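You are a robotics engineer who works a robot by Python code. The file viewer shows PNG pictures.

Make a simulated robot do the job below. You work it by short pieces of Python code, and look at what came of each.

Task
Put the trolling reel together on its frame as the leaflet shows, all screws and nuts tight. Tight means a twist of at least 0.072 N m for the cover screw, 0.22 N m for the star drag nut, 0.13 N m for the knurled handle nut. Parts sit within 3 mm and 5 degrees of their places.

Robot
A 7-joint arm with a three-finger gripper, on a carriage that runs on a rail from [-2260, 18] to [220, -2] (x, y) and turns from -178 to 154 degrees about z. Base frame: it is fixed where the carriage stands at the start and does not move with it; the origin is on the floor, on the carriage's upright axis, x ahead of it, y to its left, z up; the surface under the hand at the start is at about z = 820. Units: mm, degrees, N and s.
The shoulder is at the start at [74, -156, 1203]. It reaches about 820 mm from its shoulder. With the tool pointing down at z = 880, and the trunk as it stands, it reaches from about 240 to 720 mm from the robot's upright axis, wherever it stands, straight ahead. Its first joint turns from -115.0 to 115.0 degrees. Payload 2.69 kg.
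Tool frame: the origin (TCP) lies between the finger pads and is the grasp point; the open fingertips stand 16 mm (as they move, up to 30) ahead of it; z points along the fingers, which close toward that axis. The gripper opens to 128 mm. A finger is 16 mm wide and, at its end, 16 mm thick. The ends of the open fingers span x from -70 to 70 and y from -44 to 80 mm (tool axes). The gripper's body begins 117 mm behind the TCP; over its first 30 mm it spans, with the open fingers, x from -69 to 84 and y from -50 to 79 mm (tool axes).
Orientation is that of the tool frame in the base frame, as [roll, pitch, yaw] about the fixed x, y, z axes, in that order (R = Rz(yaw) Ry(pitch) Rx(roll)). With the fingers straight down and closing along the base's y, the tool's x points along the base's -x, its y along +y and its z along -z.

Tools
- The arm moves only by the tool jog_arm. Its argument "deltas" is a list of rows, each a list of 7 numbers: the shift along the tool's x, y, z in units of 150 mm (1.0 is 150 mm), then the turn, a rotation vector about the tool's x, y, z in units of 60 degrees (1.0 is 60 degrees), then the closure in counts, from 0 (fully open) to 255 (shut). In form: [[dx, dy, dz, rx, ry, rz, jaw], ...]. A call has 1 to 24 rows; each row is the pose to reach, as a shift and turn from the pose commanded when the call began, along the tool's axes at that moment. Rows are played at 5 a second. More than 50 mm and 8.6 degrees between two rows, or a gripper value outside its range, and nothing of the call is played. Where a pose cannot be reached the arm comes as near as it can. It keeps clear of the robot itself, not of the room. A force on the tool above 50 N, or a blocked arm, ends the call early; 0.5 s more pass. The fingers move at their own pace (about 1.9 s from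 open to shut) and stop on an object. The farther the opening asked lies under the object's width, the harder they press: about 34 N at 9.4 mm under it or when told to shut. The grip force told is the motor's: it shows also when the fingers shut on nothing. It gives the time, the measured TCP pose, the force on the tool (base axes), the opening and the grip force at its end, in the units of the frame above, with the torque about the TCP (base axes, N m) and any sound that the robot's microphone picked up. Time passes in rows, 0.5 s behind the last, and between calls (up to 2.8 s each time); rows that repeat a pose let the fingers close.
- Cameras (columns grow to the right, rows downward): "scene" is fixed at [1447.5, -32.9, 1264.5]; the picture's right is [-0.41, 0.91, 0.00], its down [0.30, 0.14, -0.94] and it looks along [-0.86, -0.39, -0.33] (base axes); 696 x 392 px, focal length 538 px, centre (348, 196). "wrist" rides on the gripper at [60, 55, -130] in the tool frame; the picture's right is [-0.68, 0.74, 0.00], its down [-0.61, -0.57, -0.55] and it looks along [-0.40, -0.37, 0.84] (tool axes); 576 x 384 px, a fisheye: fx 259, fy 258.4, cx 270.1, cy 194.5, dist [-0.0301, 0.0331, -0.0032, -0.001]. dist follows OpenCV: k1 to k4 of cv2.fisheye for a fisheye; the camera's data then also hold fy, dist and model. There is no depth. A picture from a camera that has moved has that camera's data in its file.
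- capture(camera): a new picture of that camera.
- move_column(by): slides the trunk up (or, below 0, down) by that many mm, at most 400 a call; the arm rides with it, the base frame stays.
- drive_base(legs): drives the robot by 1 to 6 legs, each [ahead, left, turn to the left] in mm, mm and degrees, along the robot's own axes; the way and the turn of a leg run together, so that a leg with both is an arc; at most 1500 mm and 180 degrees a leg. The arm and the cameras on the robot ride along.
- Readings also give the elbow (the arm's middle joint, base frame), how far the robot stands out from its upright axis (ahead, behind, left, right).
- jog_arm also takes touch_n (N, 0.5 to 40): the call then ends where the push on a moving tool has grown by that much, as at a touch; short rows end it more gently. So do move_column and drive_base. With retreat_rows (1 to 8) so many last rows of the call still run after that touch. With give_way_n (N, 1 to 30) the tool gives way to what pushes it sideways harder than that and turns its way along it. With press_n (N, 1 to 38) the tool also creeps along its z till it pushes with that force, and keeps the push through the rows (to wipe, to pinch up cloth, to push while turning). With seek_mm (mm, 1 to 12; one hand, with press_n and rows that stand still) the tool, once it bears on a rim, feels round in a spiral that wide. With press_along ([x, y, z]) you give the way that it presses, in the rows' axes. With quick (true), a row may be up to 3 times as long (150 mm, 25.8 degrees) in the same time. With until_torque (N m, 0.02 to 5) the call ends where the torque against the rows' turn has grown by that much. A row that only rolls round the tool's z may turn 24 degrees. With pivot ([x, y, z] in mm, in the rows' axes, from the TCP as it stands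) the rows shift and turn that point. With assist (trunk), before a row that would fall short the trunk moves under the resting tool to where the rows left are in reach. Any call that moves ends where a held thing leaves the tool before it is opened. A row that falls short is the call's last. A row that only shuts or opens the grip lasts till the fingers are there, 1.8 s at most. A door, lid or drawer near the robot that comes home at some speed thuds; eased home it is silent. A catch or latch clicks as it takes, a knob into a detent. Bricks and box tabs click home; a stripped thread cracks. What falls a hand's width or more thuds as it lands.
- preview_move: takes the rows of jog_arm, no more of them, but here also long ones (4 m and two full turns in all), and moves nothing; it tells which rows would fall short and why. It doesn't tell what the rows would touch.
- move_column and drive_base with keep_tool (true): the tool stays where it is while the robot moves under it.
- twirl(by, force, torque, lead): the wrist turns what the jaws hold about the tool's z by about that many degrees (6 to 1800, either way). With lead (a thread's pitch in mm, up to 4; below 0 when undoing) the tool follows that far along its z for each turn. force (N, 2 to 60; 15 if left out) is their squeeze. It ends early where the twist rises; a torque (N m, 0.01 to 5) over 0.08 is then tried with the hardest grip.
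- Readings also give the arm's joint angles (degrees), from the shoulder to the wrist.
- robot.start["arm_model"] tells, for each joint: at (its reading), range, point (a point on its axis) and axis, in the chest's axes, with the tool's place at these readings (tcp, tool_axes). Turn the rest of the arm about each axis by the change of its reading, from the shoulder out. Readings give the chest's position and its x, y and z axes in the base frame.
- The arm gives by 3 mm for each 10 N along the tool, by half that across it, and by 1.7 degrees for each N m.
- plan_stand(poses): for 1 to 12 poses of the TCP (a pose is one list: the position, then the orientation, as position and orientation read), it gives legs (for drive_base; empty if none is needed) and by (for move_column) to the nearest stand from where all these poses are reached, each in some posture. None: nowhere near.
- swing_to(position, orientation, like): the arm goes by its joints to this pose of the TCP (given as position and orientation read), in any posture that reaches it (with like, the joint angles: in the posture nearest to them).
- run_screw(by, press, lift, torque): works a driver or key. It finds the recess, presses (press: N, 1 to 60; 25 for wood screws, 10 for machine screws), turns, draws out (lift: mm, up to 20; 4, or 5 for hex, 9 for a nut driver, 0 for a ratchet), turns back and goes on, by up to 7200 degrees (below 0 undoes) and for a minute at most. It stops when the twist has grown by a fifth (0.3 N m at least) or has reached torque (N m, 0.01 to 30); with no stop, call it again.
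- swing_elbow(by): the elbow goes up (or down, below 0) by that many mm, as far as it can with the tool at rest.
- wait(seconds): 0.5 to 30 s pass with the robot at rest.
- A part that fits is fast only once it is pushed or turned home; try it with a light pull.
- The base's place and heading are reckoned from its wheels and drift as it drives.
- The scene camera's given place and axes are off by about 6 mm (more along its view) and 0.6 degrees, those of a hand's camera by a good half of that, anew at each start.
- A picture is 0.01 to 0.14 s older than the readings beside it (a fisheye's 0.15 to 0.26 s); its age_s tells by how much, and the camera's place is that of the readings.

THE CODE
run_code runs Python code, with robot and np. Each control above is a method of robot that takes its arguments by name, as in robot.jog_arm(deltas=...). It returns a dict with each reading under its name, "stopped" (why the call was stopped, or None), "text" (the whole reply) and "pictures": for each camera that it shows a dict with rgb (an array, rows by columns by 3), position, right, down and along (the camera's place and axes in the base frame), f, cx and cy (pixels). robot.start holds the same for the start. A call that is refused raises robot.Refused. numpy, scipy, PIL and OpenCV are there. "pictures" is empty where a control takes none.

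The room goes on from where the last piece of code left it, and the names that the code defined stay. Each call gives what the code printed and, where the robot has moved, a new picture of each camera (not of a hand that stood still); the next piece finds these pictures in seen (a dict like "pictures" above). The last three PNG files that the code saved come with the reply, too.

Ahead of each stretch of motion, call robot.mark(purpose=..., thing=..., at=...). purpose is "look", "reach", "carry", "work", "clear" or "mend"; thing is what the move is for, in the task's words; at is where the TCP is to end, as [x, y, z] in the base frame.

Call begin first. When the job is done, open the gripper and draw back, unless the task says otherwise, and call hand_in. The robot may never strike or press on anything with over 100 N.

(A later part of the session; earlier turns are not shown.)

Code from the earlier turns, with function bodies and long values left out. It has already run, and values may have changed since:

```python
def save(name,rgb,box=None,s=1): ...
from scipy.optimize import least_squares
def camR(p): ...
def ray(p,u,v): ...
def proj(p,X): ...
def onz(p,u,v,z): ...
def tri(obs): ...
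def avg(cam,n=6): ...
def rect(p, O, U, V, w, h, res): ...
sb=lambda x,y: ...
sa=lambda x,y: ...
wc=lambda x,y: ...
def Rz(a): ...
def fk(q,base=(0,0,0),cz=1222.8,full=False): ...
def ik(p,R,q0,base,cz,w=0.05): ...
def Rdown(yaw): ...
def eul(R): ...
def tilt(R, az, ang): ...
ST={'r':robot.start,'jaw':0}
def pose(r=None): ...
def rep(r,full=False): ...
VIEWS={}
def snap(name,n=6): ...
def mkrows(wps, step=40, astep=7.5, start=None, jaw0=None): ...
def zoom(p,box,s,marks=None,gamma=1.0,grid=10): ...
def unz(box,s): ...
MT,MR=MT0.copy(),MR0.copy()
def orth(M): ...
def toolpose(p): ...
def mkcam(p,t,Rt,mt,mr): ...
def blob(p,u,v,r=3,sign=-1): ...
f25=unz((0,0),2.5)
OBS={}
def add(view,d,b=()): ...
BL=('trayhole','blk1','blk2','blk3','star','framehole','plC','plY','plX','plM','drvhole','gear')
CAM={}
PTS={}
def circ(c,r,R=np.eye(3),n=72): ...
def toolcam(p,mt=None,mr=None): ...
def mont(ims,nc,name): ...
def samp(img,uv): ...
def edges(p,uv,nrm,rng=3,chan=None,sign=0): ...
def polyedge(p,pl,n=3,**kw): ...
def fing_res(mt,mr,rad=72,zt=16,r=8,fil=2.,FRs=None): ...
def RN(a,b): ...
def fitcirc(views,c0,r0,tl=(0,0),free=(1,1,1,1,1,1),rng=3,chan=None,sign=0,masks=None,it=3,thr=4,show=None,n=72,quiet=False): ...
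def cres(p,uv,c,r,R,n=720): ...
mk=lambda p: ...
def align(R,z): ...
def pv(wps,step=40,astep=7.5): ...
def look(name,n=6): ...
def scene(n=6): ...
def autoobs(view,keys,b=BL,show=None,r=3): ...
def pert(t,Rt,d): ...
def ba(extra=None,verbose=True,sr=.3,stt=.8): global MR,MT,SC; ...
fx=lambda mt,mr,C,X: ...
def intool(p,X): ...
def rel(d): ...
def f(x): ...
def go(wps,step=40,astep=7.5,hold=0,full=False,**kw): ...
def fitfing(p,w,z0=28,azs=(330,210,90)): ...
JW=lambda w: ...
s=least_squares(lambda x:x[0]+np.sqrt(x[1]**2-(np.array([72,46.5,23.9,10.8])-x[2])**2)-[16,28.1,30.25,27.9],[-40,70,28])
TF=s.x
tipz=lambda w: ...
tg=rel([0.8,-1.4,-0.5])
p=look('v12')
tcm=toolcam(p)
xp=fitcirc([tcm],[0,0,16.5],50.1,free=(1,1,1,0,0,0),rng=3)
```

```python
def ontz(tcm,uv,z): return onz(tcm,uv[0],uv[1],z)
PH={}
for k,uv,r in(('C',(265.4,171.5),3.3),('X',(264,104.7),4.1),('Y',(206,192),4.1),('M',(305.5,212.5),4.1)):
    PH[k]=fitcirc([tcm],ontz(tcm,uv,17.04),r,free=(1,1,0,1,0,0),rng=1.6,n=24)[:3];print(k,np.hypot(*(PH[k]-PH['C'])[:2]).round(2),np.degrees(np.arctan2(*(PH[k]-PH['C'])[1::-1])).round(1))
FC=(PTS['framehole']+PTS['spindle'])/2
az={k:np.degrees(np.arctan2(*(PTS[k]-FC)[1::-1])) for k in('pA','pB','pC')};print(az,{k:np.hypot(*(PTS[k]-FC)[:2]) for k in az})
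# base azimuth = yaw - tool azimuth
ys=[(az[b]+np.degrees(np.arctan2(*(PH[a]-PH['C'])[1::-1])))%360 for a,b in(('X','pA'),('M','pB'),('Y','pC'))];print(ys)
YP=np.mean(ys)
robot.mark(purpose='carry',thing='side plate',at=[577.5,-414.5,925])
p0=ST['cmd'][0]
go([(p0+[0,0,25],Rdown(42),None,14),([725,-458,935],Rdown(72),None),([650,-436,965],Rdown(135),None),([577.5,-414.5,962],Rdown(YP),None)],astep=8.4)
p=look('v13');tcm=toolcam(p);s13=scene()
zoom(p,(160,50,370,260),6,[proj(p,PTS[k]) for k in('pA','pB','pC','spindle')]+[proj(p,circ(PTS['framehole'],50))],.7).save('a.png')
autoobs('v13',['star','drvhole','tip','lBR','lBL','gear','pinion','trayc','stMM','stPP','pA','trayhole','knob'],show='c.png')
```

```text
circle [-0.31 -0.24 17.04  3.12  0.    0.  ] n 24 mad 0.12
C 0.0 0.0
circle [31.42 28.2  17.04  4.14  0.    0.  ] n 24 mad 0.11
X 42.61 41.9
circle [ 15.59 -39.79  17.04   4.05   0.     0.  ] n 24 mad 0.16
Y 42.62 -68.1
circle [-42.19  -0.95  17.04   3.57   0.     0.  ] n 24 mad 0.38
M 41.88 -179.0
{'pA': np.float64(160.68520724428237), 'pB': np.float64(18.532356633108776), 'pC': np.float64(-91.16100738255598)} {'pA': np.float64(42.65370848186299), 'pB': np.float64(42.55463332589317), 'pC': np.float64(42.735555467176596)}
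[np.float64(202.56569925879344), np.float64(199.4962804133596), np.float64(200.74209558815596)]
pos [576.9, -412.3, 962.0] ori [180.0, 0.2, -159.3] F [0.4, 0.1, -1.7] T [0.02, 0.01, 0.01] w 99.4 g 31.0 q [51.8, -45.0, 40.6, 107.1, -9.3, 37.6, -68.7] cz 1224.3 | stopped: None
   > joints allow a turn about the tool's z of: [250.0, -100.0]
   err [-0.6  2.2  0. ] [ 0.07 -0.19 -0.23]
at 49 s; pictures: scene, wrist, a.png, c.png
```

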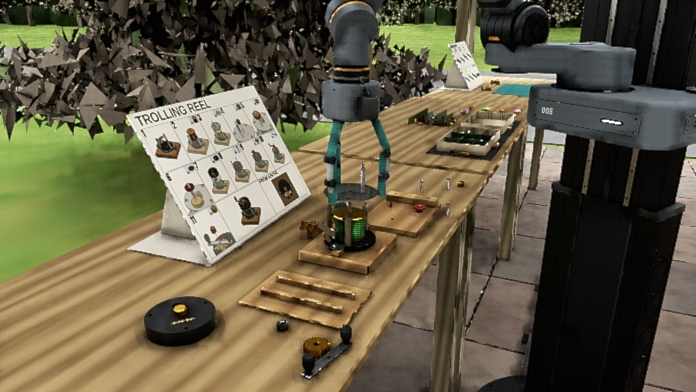

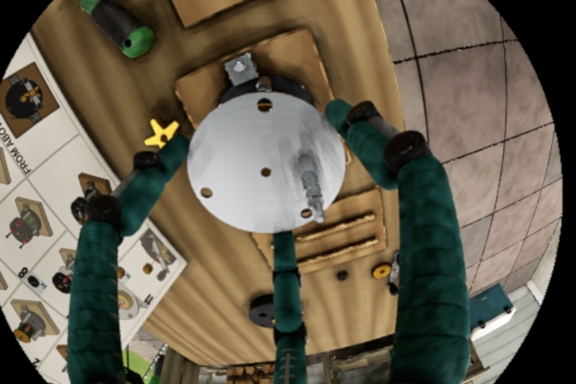

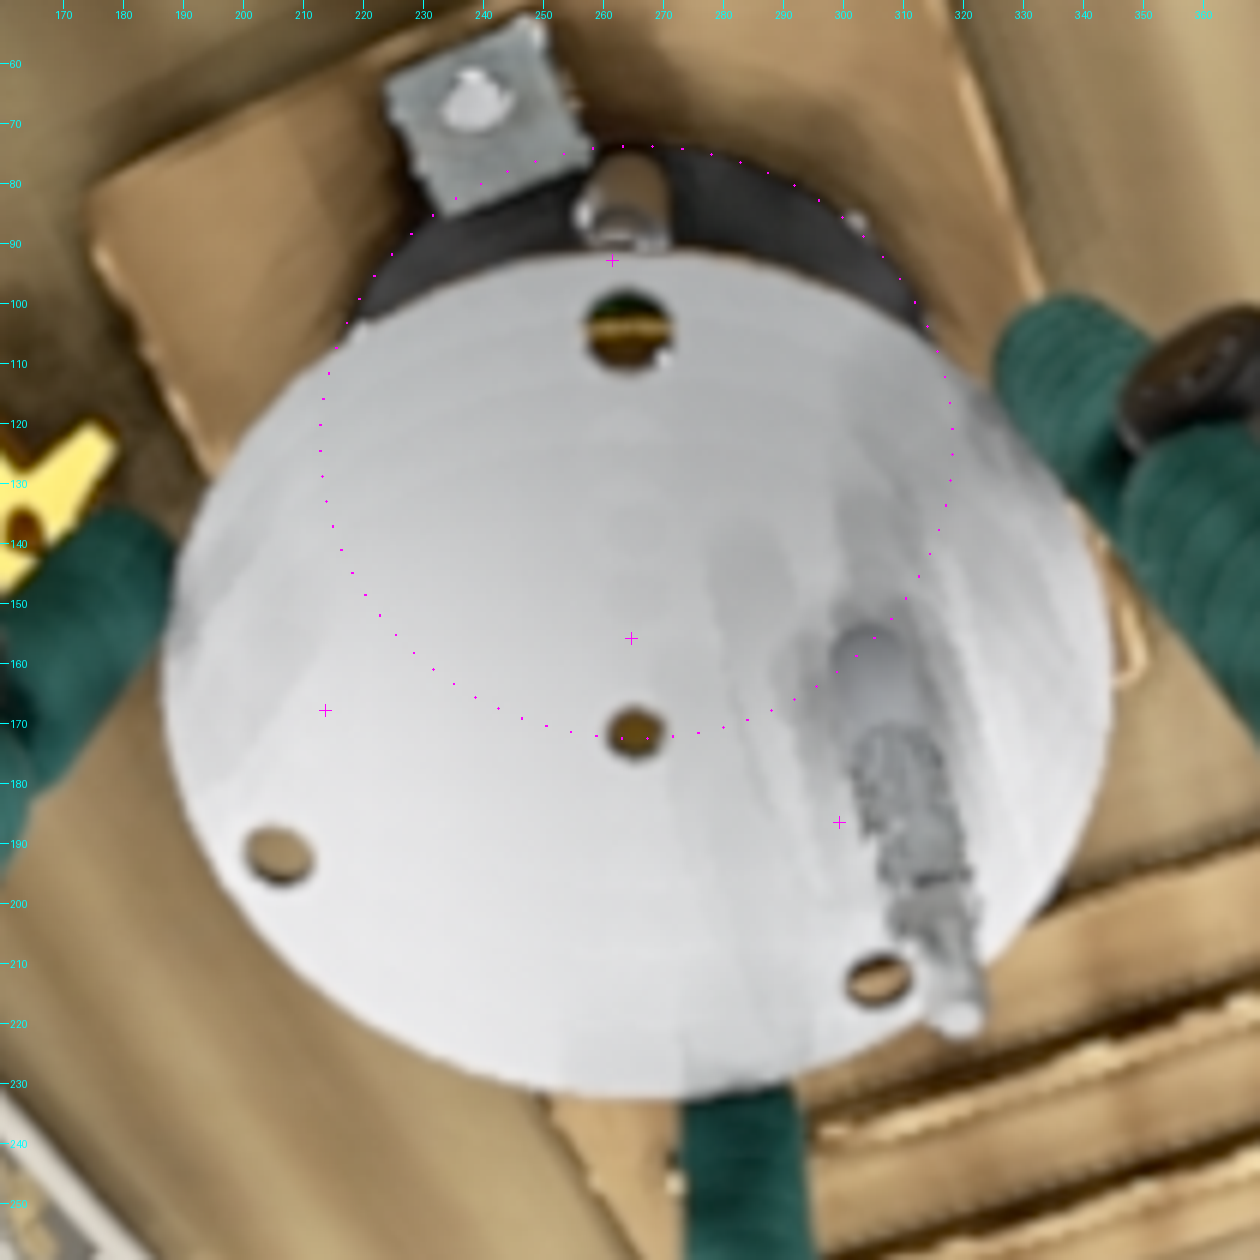

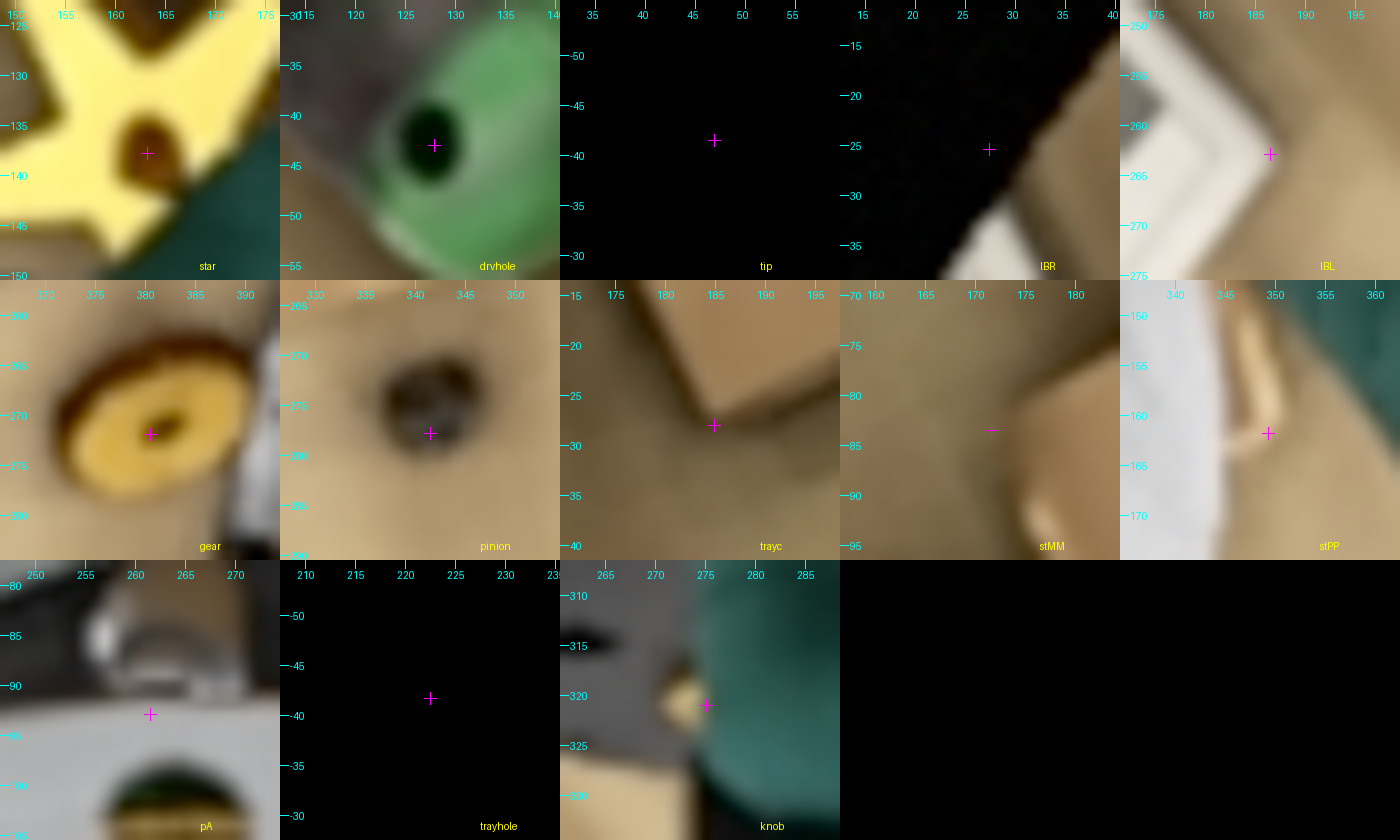

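```python
def pnp(view,d,b=BL,sr=(.25,.25,.5),stt=.7,store=True):
    add(view,d,b);p=VIEWS[view];t0,R0=toolpose(p);ks=[k for k in d if k in PTS]
    X=np.array([PTS[k] for k in ks]);uv=np.array([OBS[k][view][0] for k in ks]);sg=np.array([[OBS[k][view][1]] for k in ks])
    def f(x):
        t,R=pert(t0,R0,x);return np.r_[x/np.r_[[stt]*3,sr],((proj(mkcam(p,t,R,MT,MR),X)-uv)/sg).ravel()]
    s=least_squares(f,np.zeros(6),loss='soft_l1');t,R=pert(t0,R0,s.x);q=mkcam(p,t,R,MT,MR);q['t']=t;q['Rtool']=R;CAM[view]=q
    print('pnp',view,'true',t.round(2),np.round(eul(R),2),'bias',(t-t0).round(2),s.x[3:].round(2),{k:(proj(q,PTS[k])-OBS[k][view][0]).round(1).tolist() for k in ks})
    return q
def auto(view,keys,**kw):
    p=CAM[view];return pnp(view,{k:tuple(proj(p,PTS[k])) for k in keys},b=keys,**kw)
p=pnp('v13',dict(star=(163.4,138),drvhole=(127.5,42.6),lBL=(187.2,262.8),gear=(381.7,271.2),pinion=(341.6,277),trayc=(184.8,27.8),stPP=(350.3,162.2),pA=(262.5,92.3)),b=('drvhole','gear'))
print(intool(p,PTS['spindle']),intool(p,PTS['pA']))
```

```text
pnp v13 true [ 577.78 -413.98  961.79] [-179.96    0.25 -159.54] bias [ 0.28 -0.53 -0.57] [-0.07 -0.1  -0.24] {'star': [0.1, -0.2], 'drvhole': [0.2, 0.1], 'lBL': [0.2, 0.1], 'gear': [-0.3, 0.1], 'pinion': [1.0, 0.4], 'trayc': [-0.0, -0.2], 'stPP': [-0.1, -1.0], 'pA': [-0.7, 0.1]}
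[ 0.55 -0.19 40.07] [33.44 26.99 52.28]
at 49 s; pictures: none, as the robot has not moved
```

```python
t=rel([0.7,0,0])
go([([t[0],t[1],944.5],Rdown(YP+1.0),None)],step=7,hold=1)
p=look('v14')
p=auto('v14',['drvhole','gear'])
print(intool(p,PTS['spindle']))
zoom(p,(160,50,370,260),6,[proj(p,PTS[k]) for k in('pA','pB','pC','spindle')]+[proj(p,circ(PTS['framehole'],50))],.7).save('a.png')
```

```text
pos [577.4, -413.5, 942.3] ori [179.9, 0.1, -158.1] F [-0.4, -0.3, -0.9] T [0.02, 0.0, 0.01] w 99.4 g 31.2 q [53.5, -47.2, 43.5, 105.9, -8.7, 35.5, -68.8] cz 1220.7 | stopped: None
   > joints allow a turn about the tool's z of: [250.0, -100.0]
   err [ 0.6  1.3 -2.2] [ 0.13 -0.06 -0.03]
pnp v14 true [ 577.93 -414.5   944.06] [ 179.91    0.15 -158.08] bias [ 0.05 -0.15  0.87] [-0.02 -0.06 -0.  ] {'drvhole': [-0.1, -0.1], 'gear': [0.1, 0.2]}
[ 0.39  0.29 22.34]
at 50 s; pictures: scene, wrist, a.png
```

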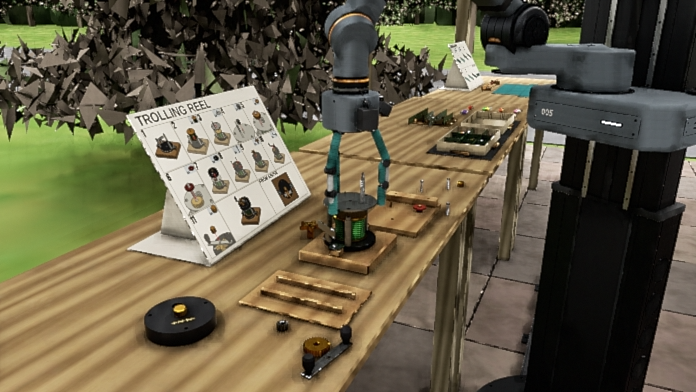

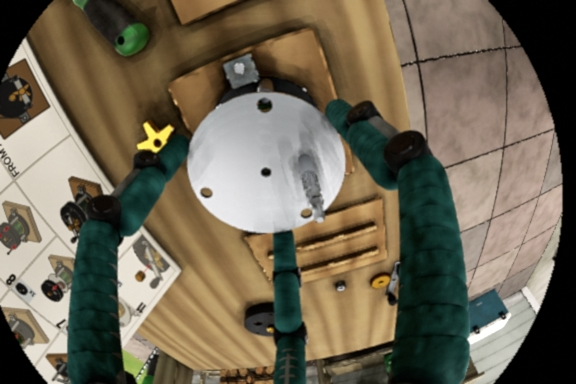

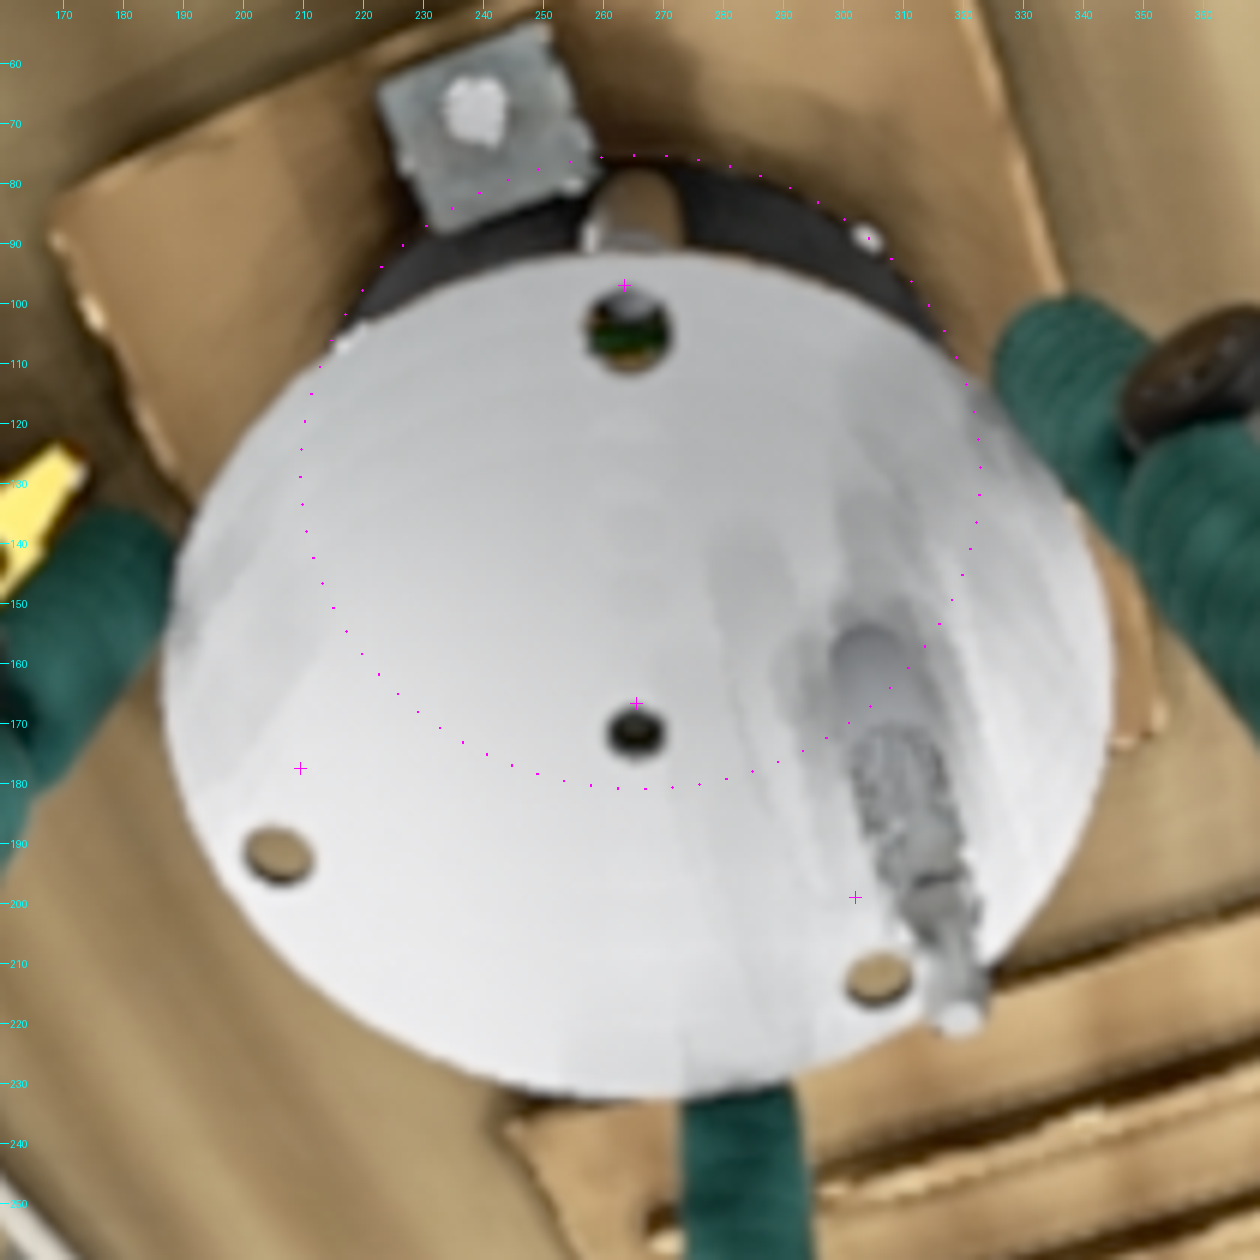

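```python
t=rel([0.4,0.3,0])
go([([t[0],t[1],920],None,None)],step=2,touch_n=3)
p=look('v15');s15=scene()
zoom(p,(160,50,370,260),6,None,.7).save('a.png')
```

```text
pos [575.3, -415.1, 924.3] ori [180.0, 0.1, -158.1] F [-1.1, 0.6, 0.4] T [-0.05, -0.02, -0.03] w 99.4 g 30.3 q [53.6, -47.3, 46.4, 105.9, -8.0, 32.2, -67.8] cz 1220.7 | stopped: stopped in row 13: the force on the tool changed by as much as was asked; the commanded pose now lies on the row's line, as far along as the tool got
   > joints allow a turn about the tool's z of: [250.0, -100.0]
   > stopped in row 13: the force on the tool changed by as much as was asked; the commanded pose now lies on the row's line, as far along as the tool got
   err [-1.1 -0.5  0. ] [ 0.04 -0.09 -0.03]
at 53 s; pictures: scene, wrist, a.png
```

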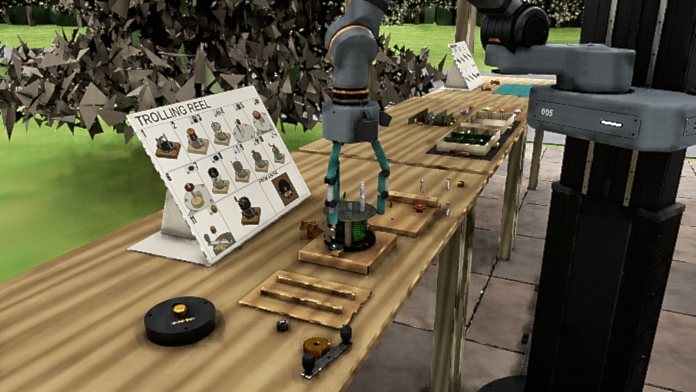

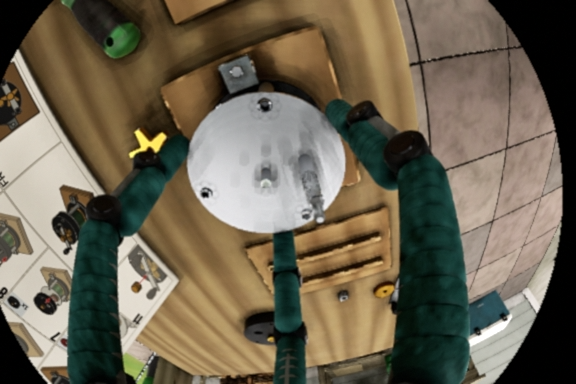

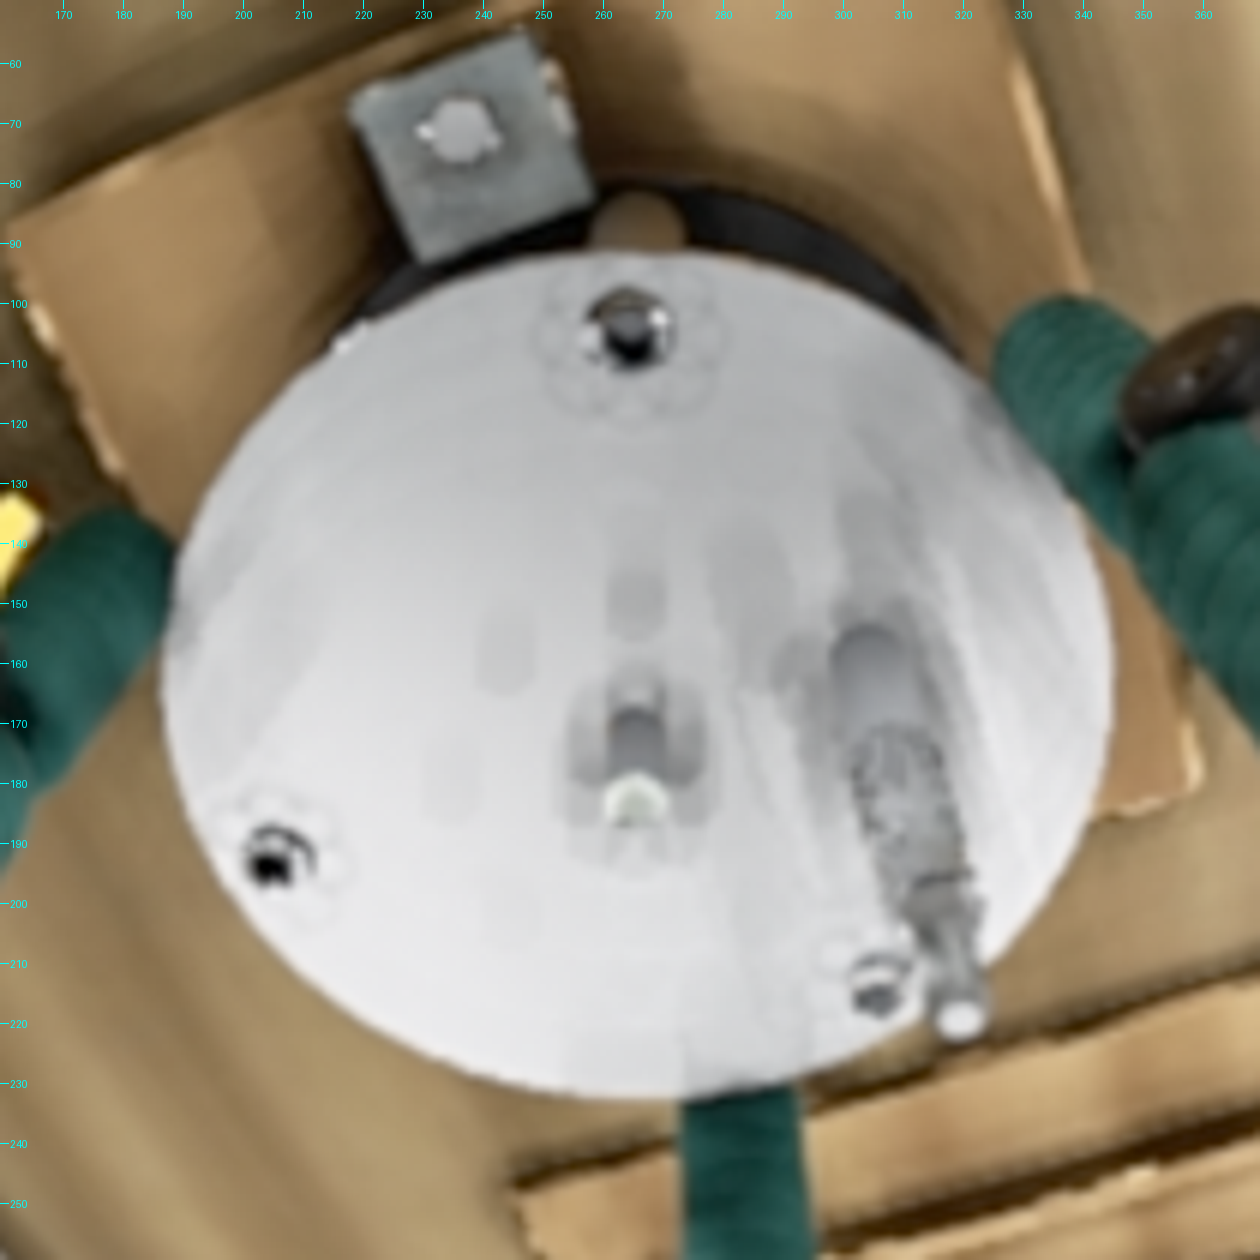

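```python
robot.mark(purpose='work',thing='side plate',at=[577.5,-414.5,923])
go([(rel([0,0,1.8]),None,None)],hold=1)
zseat=ST['r']['position'][2]
robot.mark(purpose='clear',thing='side plate',at=[590,-414,1000])
t=ST['cmd'][0]
go([(t+[0,0,1.5],None,JW(106)),(t+[0,0,3],None,JW(114)),(t+[0,0,40],None,None),([590,-414,1000],Rdown(206),None)])
p=look('v16');s16=scene()
zoom(p,(160,50,370,260),6,None,.7).save('a.png')
zoom(s16,(290,160,410,270),9,None,.7).save('b.png')
```

```text
pos [575.3, -415.0, 924.2] ori [180.0, 0.1, -158.1] F [-0.3, -0.2, 5.1] T [0.1, 0.26, 0.03] w 99.4 g 30.6 q [53.6, -47.3, 46.4, 105.9, -8.0, 32.0, -67.6] cz 1220.8 | stopped: None
   > joints allow a turn about the tool's z of: [250.0, -100.0]
   err [-1.1 -0.4  1.7] [ 0.04 -0.09 -0.03]
pos [591.7, -415.4, 997.6] ori [-179.9, 0.0, -153.8] F [-0.2, 0.4, 0.0] T [0.03, 0.01, -0.01] w 114.5 g 0.0 q [50.5, -44.7, 36.4, 103.0, -12.5, 47.1, -75.2] cz 1220.6 | stopped: None
   > joints allow a turn about the tool's z of: [260.0, -90.0]
   err [ 1.7 -1.4 -2.4] [-0.09 -0.04  0.2 ]
at 55 s; pictures: scene, wrist, a.png, b.png
```

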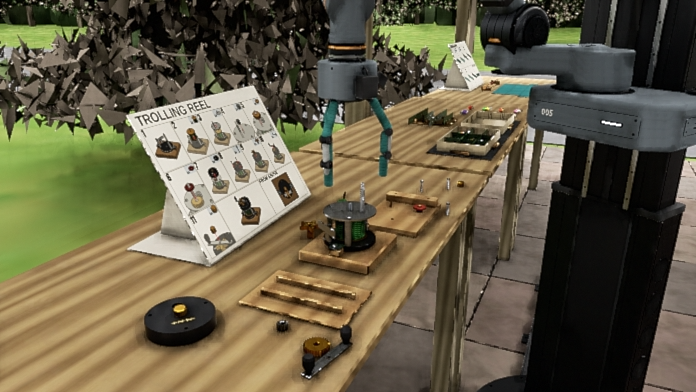

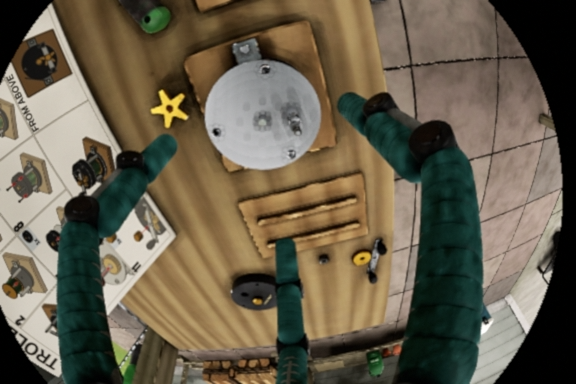

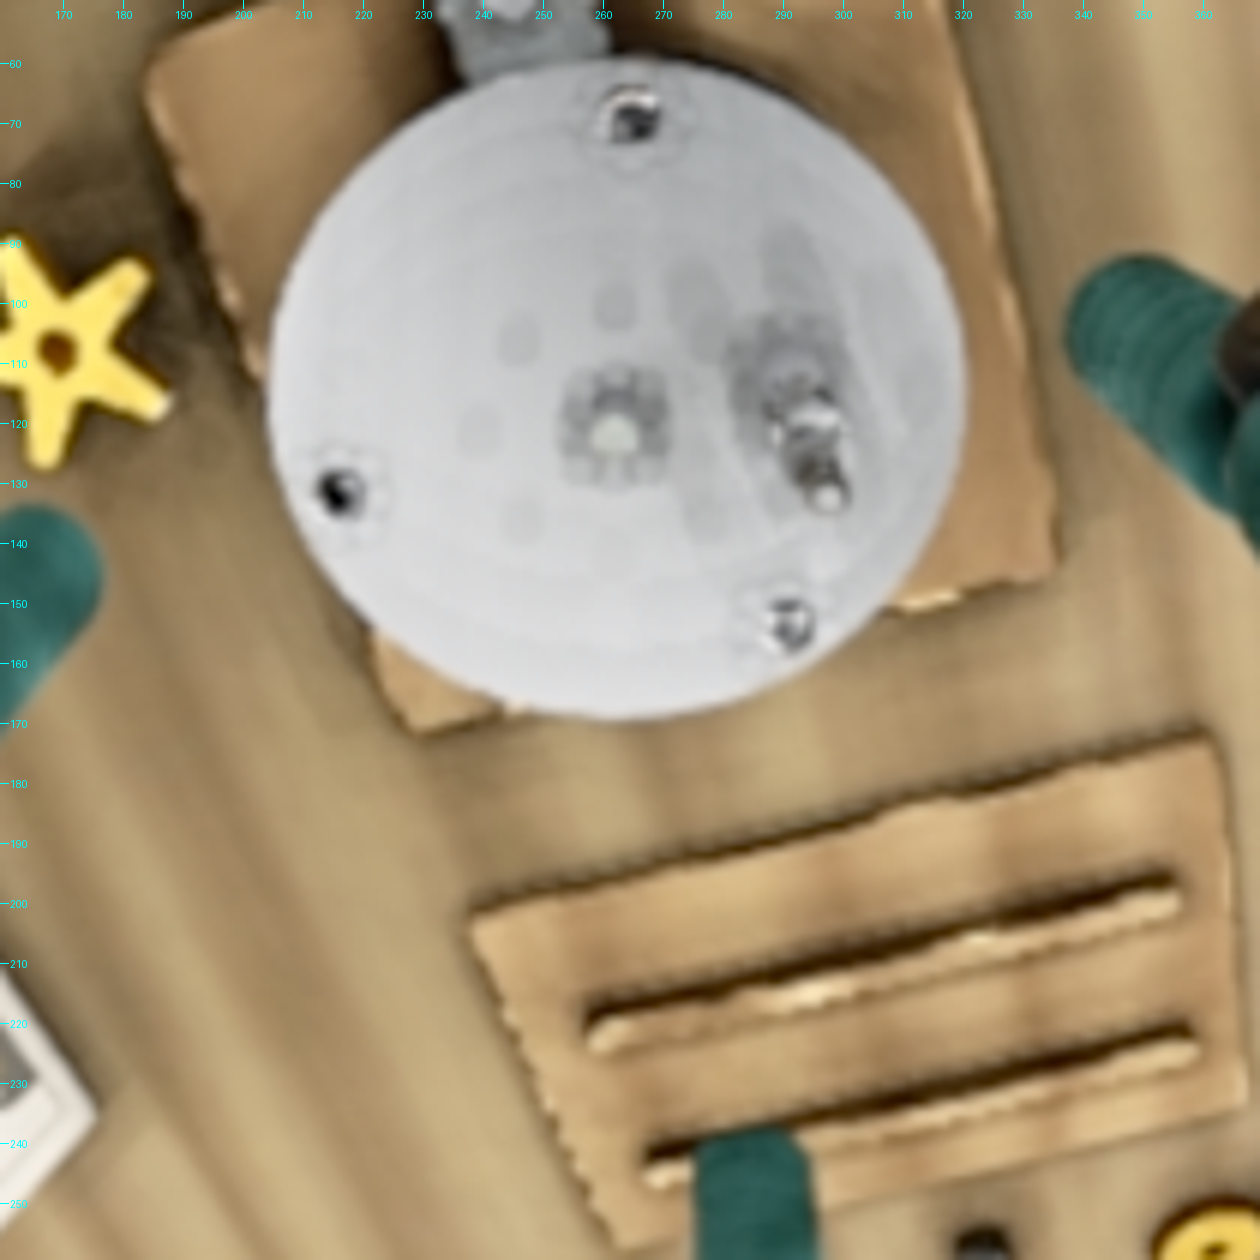

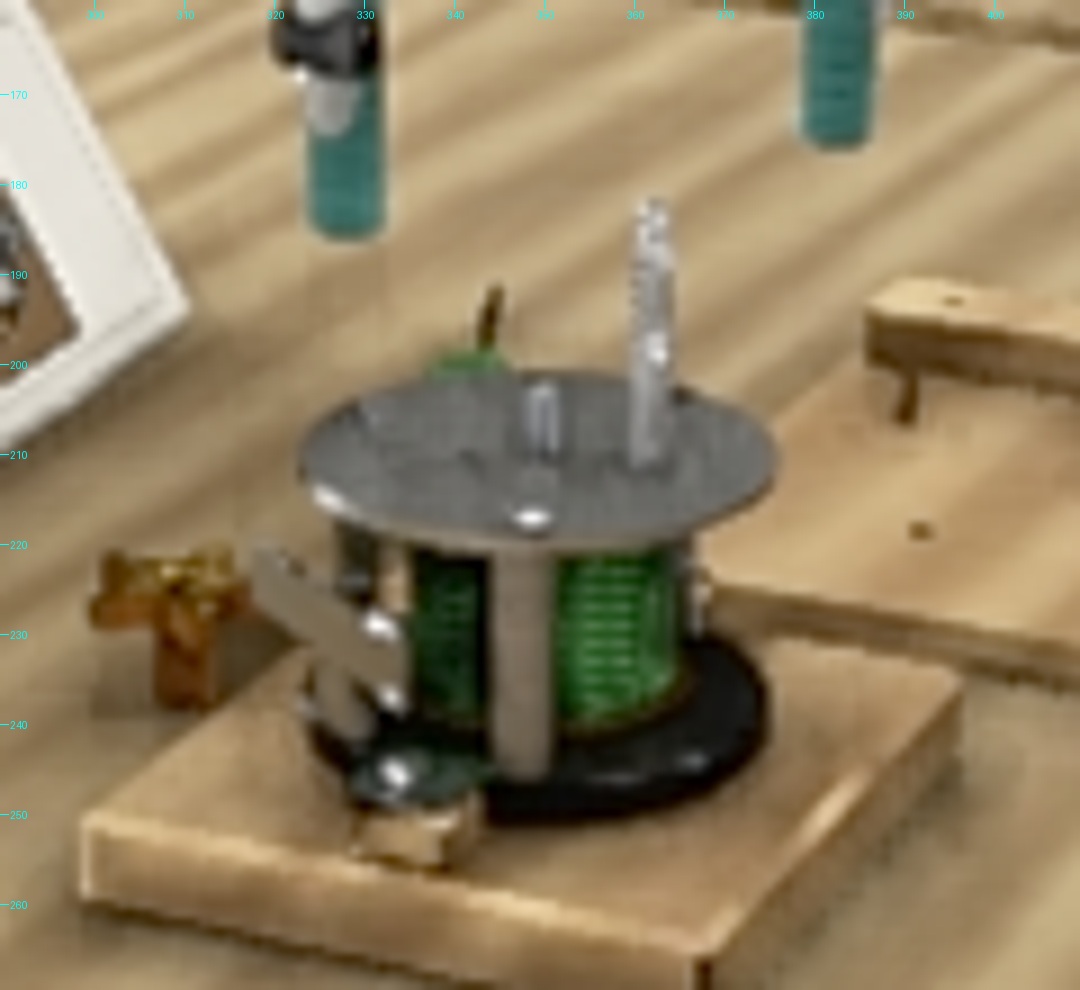

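```python
p=pnp('v16',dict(star=(168.9,108.2),drvhole=tuple(proj(CAM['v16'],PTS['drvhole'])),gear=tuple(proj(CAM['v16'],PTS['gear'])),pA=(265.1,69.6),pC=(215.5,131.9),pB=(291.4,154.3),spindle=(261.9,122.1),lBL=(175.7,235.5)),b=('drvhole','gear'))
tcm=toolcam(CAM['v15']);b0=ontz(tcm,(304.6,160),17.04);print('shaft base',b0,np.hypot(*(b0-PH['C'])[:2]),np.degrees(np.arctan2(*(b0-PH['C'])[1::-1])))
for h in(55,56,57,58,59): q=ontz(tcm,(319.4,219.2),17.04-h);print(h,q,np.hypot(*(q-PH['C'])[:2]),np.degrees(np.arctan2(*(q-PH['C'])[1::-1])))
print(tri([(p,297.6,132.3),(SC,362,182)]))
xp=fitcirc([p,s16],[577.5,-414.5,907.5],50.1,free=(1,1,1,0,1,1),rng=2)
AZ=lambda X:np.degrees(np.arctan2(X[1]+1.2,X[0]-216))
Rp=tilt(Rdown(240),AZ(PTS['pinion']),6)
PN=PTS['pinion'].copy()
tg=PN-Rp[:,2]*55+[0,0,90]
pv([(tg,Rp,JW(40))])
robot.mark(purpose='reach',thing='pinion',at=[857,-395,851])
go([(tg,Rp,JW(40))])
r=rep(robot.move_column(by=-90));ST['cmd']=(ST['cmd'][0]-[0,0,90],ST['cmd'][1])
p=look('v17')
save('a.png',p['rgb'],None,2.5)
autoobs('v17',['gear','pinion','knob','lBL','pB','stPP'],show='c.png')
```

```text
pnp v16 true [ 591.61 -414.94  997.65] [-180.      0.2  -154.38] bias [-0.21  0.35  0.13] [ 0.17 -0.18 -0.58] {'star': [0.2, -0.4], 'drvhole': [0.3, -0.0], 'gear': [0.2, 0.3], 'pA': [-1.3, -1.1], 'pC': [-0.3, -0.1], 'pB': [-1.4, 0.6], 'spindle': [-0.1, -0.1], 'lBL': [0.3, 0.2]}
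shaft base [-10.23  22.94  17.04] 25.21920059165004 113.169050759225
55 [-11.91  21.85 -37.96] 24.956624230840465 117.70157974368311
56 [-11.15  22.21 -38.96] 24.93611100011737 115.77008308089476
57 [-10.39  22.57 -39.96] 24.943963739023562 113.83760570098669
58 [ -9.63  22.93 -40.96] 24.980155696272504 111.90853693008208
59 [ -8.87  23.29 -41.96] 25.0445640129561 109.98721985200872
(array([ 578.18, -389.27,  964.94]), [array([ 0.1, -0.1]), array([-0.1, -0. ])])
circle [ 577.67 -414.41  907.6    50.1    -0.77   -0.58] n 140 mad 0.18
every row is in reach
pos [855.7, -393.5, 979.6] ori [-173.9, 0.2, -119.9] F [-0.5, -0.5, 0.5] T [0.04, 0.0, 0.05] w 40.3 g 0.1 q [14.7, -18.6, 67.4, 41.7, -21.7, 76.5, -108.9] cz 1220.7 | stopped: None
   > joints allow a turn about the tool's z of: [290.0, -60.0]
   err [1.3 0.4 3.1] [ 0.27 -0.27  0.11]
pos [855.6, -392.4, 888.1] ori [-173.9, 0.2, -119.9] F [-0.3, -1.1, 0.2] T [0.01, 0.02, 0.03] w 40.3 g 0.0 q [15.1, -19.2, 67.7, 40.9, -21.9, 77.1, -108.9] cz 1131.0 | stopped: None
at 59 s; pictures: scene, wrist, a.png, c.png
```

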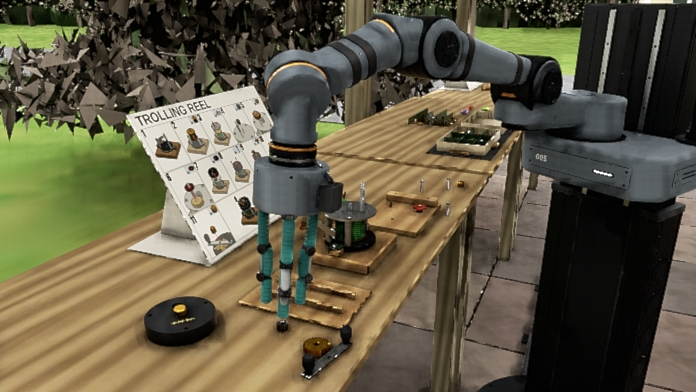

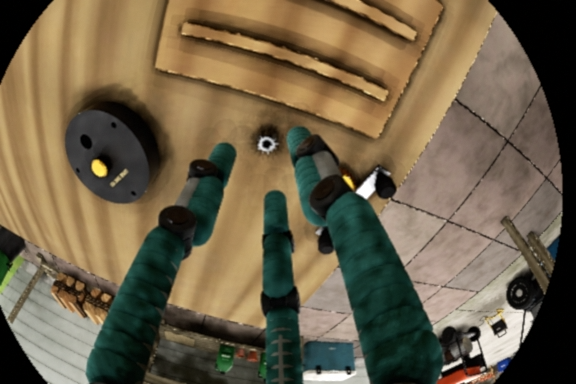

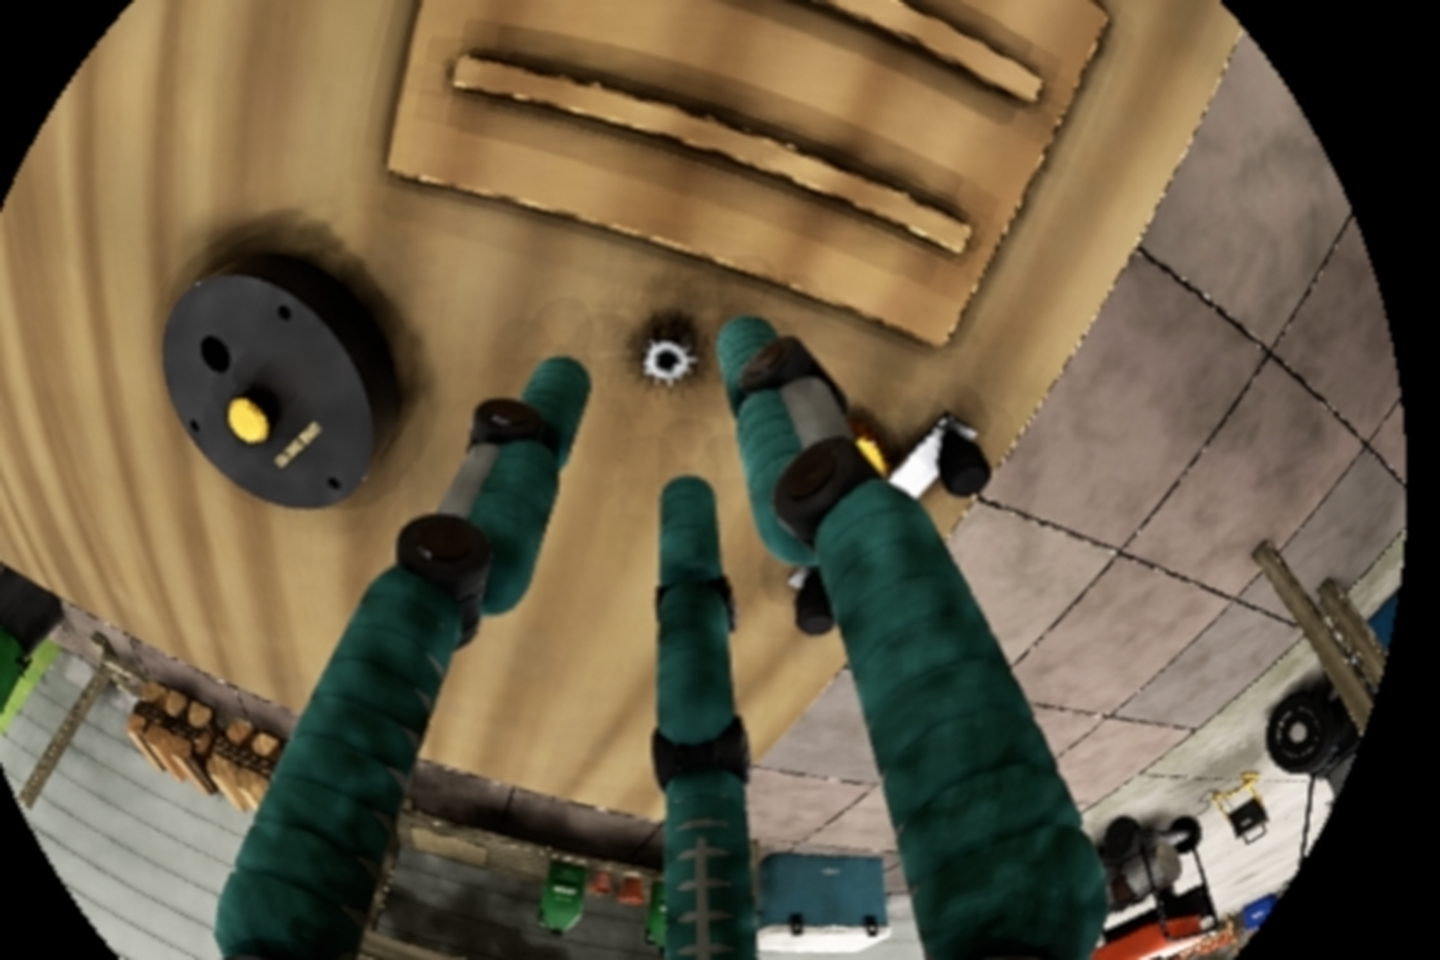

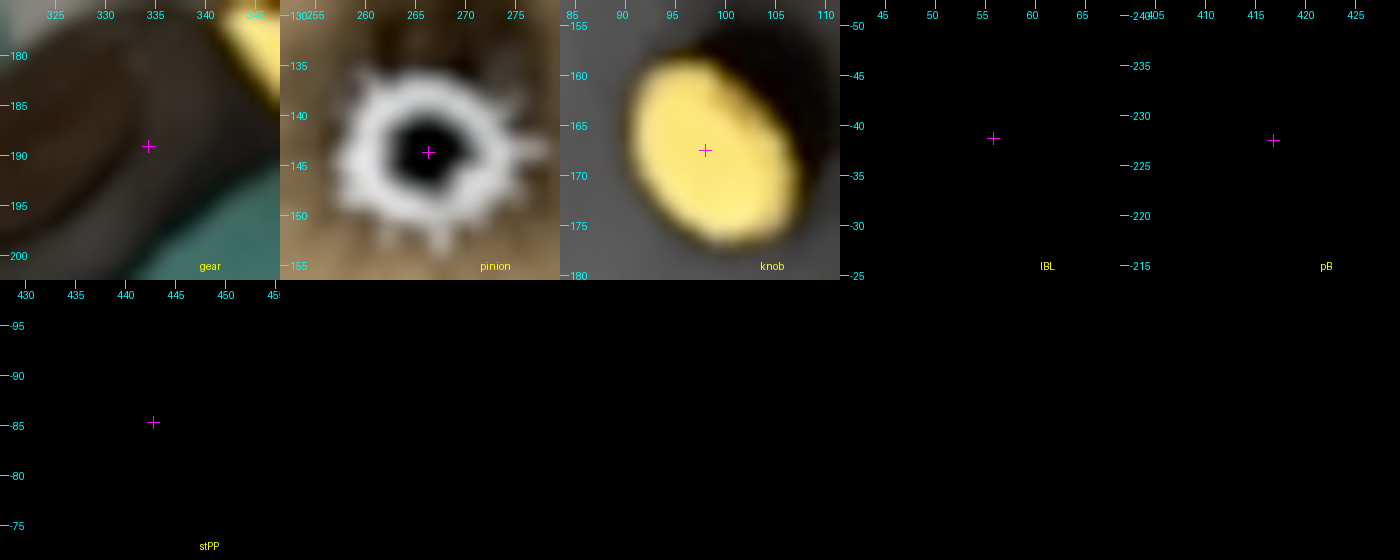

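```python
p=pnp('v17',dict(pinion=(266.3,143.4),knob=(98.9,167.4)),b=())
X=onz(p,266.3,143.4,831.8)-[0,0,4];d=intool(p,X);print(X,d)
go([(rel([d[0],d[1],d[2]-35]),None,JW(25),12),(rel([d[0],d[1],d[2]-23]),None,None,2)],touch_n=2)
p=look('v18');tcm=toolcam(p)
zoom(p,(220,120,320,220),10,[proj(tcm,[0,0,z]) for z in(20,25,30)]+[proj(p,PTS['pinion'])],.7).save('a.png')
print(p['t'],intool(p,PTS['pinion']))
```

```text
pnp v17 true [ 856.58 -393.47  888.57] [-173.83    0.18 -120.02] bias [ 0.1  -0.1   0.28] [-0.03 -0.03 -0.1 ] {'pinion': [0.3, 0.1], 'knob': [-0.4, 0.1]}
[ 859.37 -397.15  827.8 ] [ 1.99  2.3  60.87]
pos [857.1, -395.4, 852.8] ori [-173.9, 0.2, -119.9] F [-0.9, 0.6, -0.3] T [0.0, -0.01, 0.0] w 26.6 g 0.0 q [14.9, -18.7, 72.1, 39.9, -20.4, 72.9, -107.7] cz 1130.9 | stopped: stopped in row 10: the force on the tool changed by as much as was asked; the commanded pose now lies on the row's line, as far along as the tool got
   > joints allow a turn about the tool's z of: [290.0, -60.0]
   > stopped in row 10: the force on the tool changed by as much as was asked; the commanded pose now lies on the row's line, as far along as the tool got
   err [2.6 1.  0.2] [ 0.27 -0.27  0.11]
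[ 858.38 -396.31  853.24] [ 0.14  1.13 21.43]
at 62 s; pictures: scene, wrist, a.png
```

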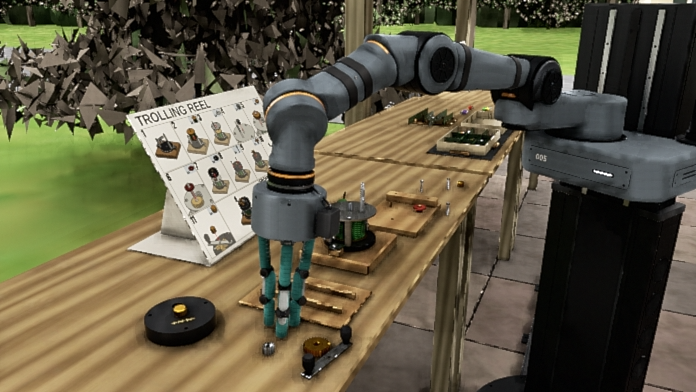

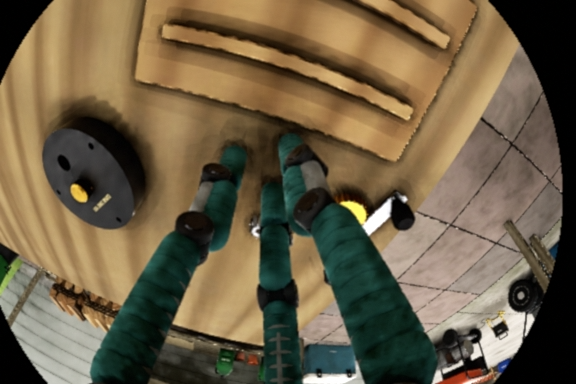

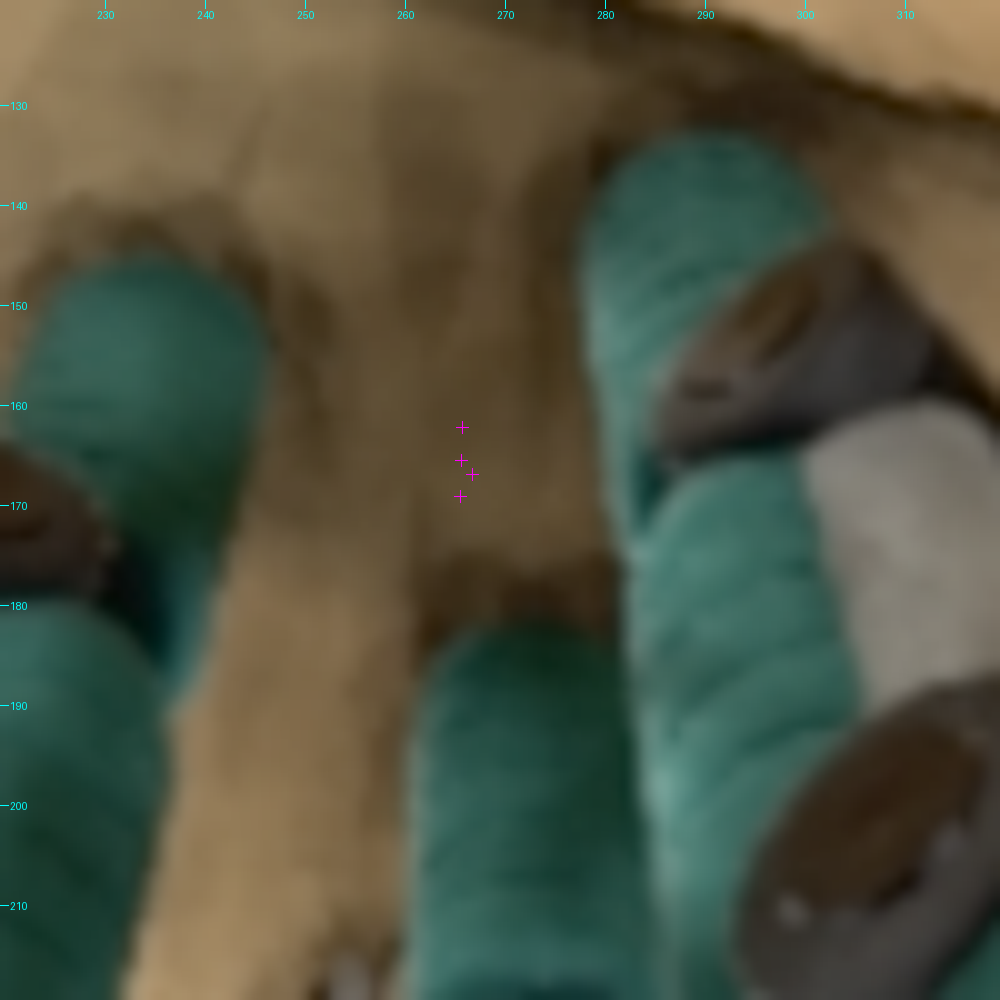

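```python
s18=scene()
zoom(s18,(240,300,340,380),12,[proj(SC,PTS['pinion'])],.7).save('a.png')
zoom(p,(220,170,320,270),10,None,.7).save('b.png')
zoom(s16,(240,300,340,380),12,[proj(SC,PTS['pinion'])],.7).save('c.png')
print(ST['r']['text'])
```

```text
time_s: 62.3
position: [857.1, -395.4, 852.8]
orientation: [-173.9, 0.2, -119.9]
wrist_force: [-0.9, 0.6, -0.3]
torque: [0.0, -0.01, 0.0]
gripper_width: 26.6
grasp_force: 0.0
joint angles: [14.9, -18.7, 72.1, 39.9, -20.4, 72.9, -107.7]
elbow: [627.9, -274.6, 1185.0]
joints allow a turn about the tool's z of: [290.0, -60.0]
trunk travel left (down, up): [-748.0, 242.0]
robot x, y, heading: [216.2, -1.2, -31.2]
stands out: [791.0, 2372.0, 233.0, 1476.0]
chest position: [215.2, -1.1, 1130.9]
chest axes: [[0.8559, -0.5171, 0.0002], [0.5171, 0.8559, 0.0], [-0.0001, 0.0001, 1.0]]
stopped in row 10: the force on the tool changed by as much as was asked; the commanded pose now lies on the row's line, as far along as the tool got
at 62 s; pictures: a.png, b.png, c.png
```

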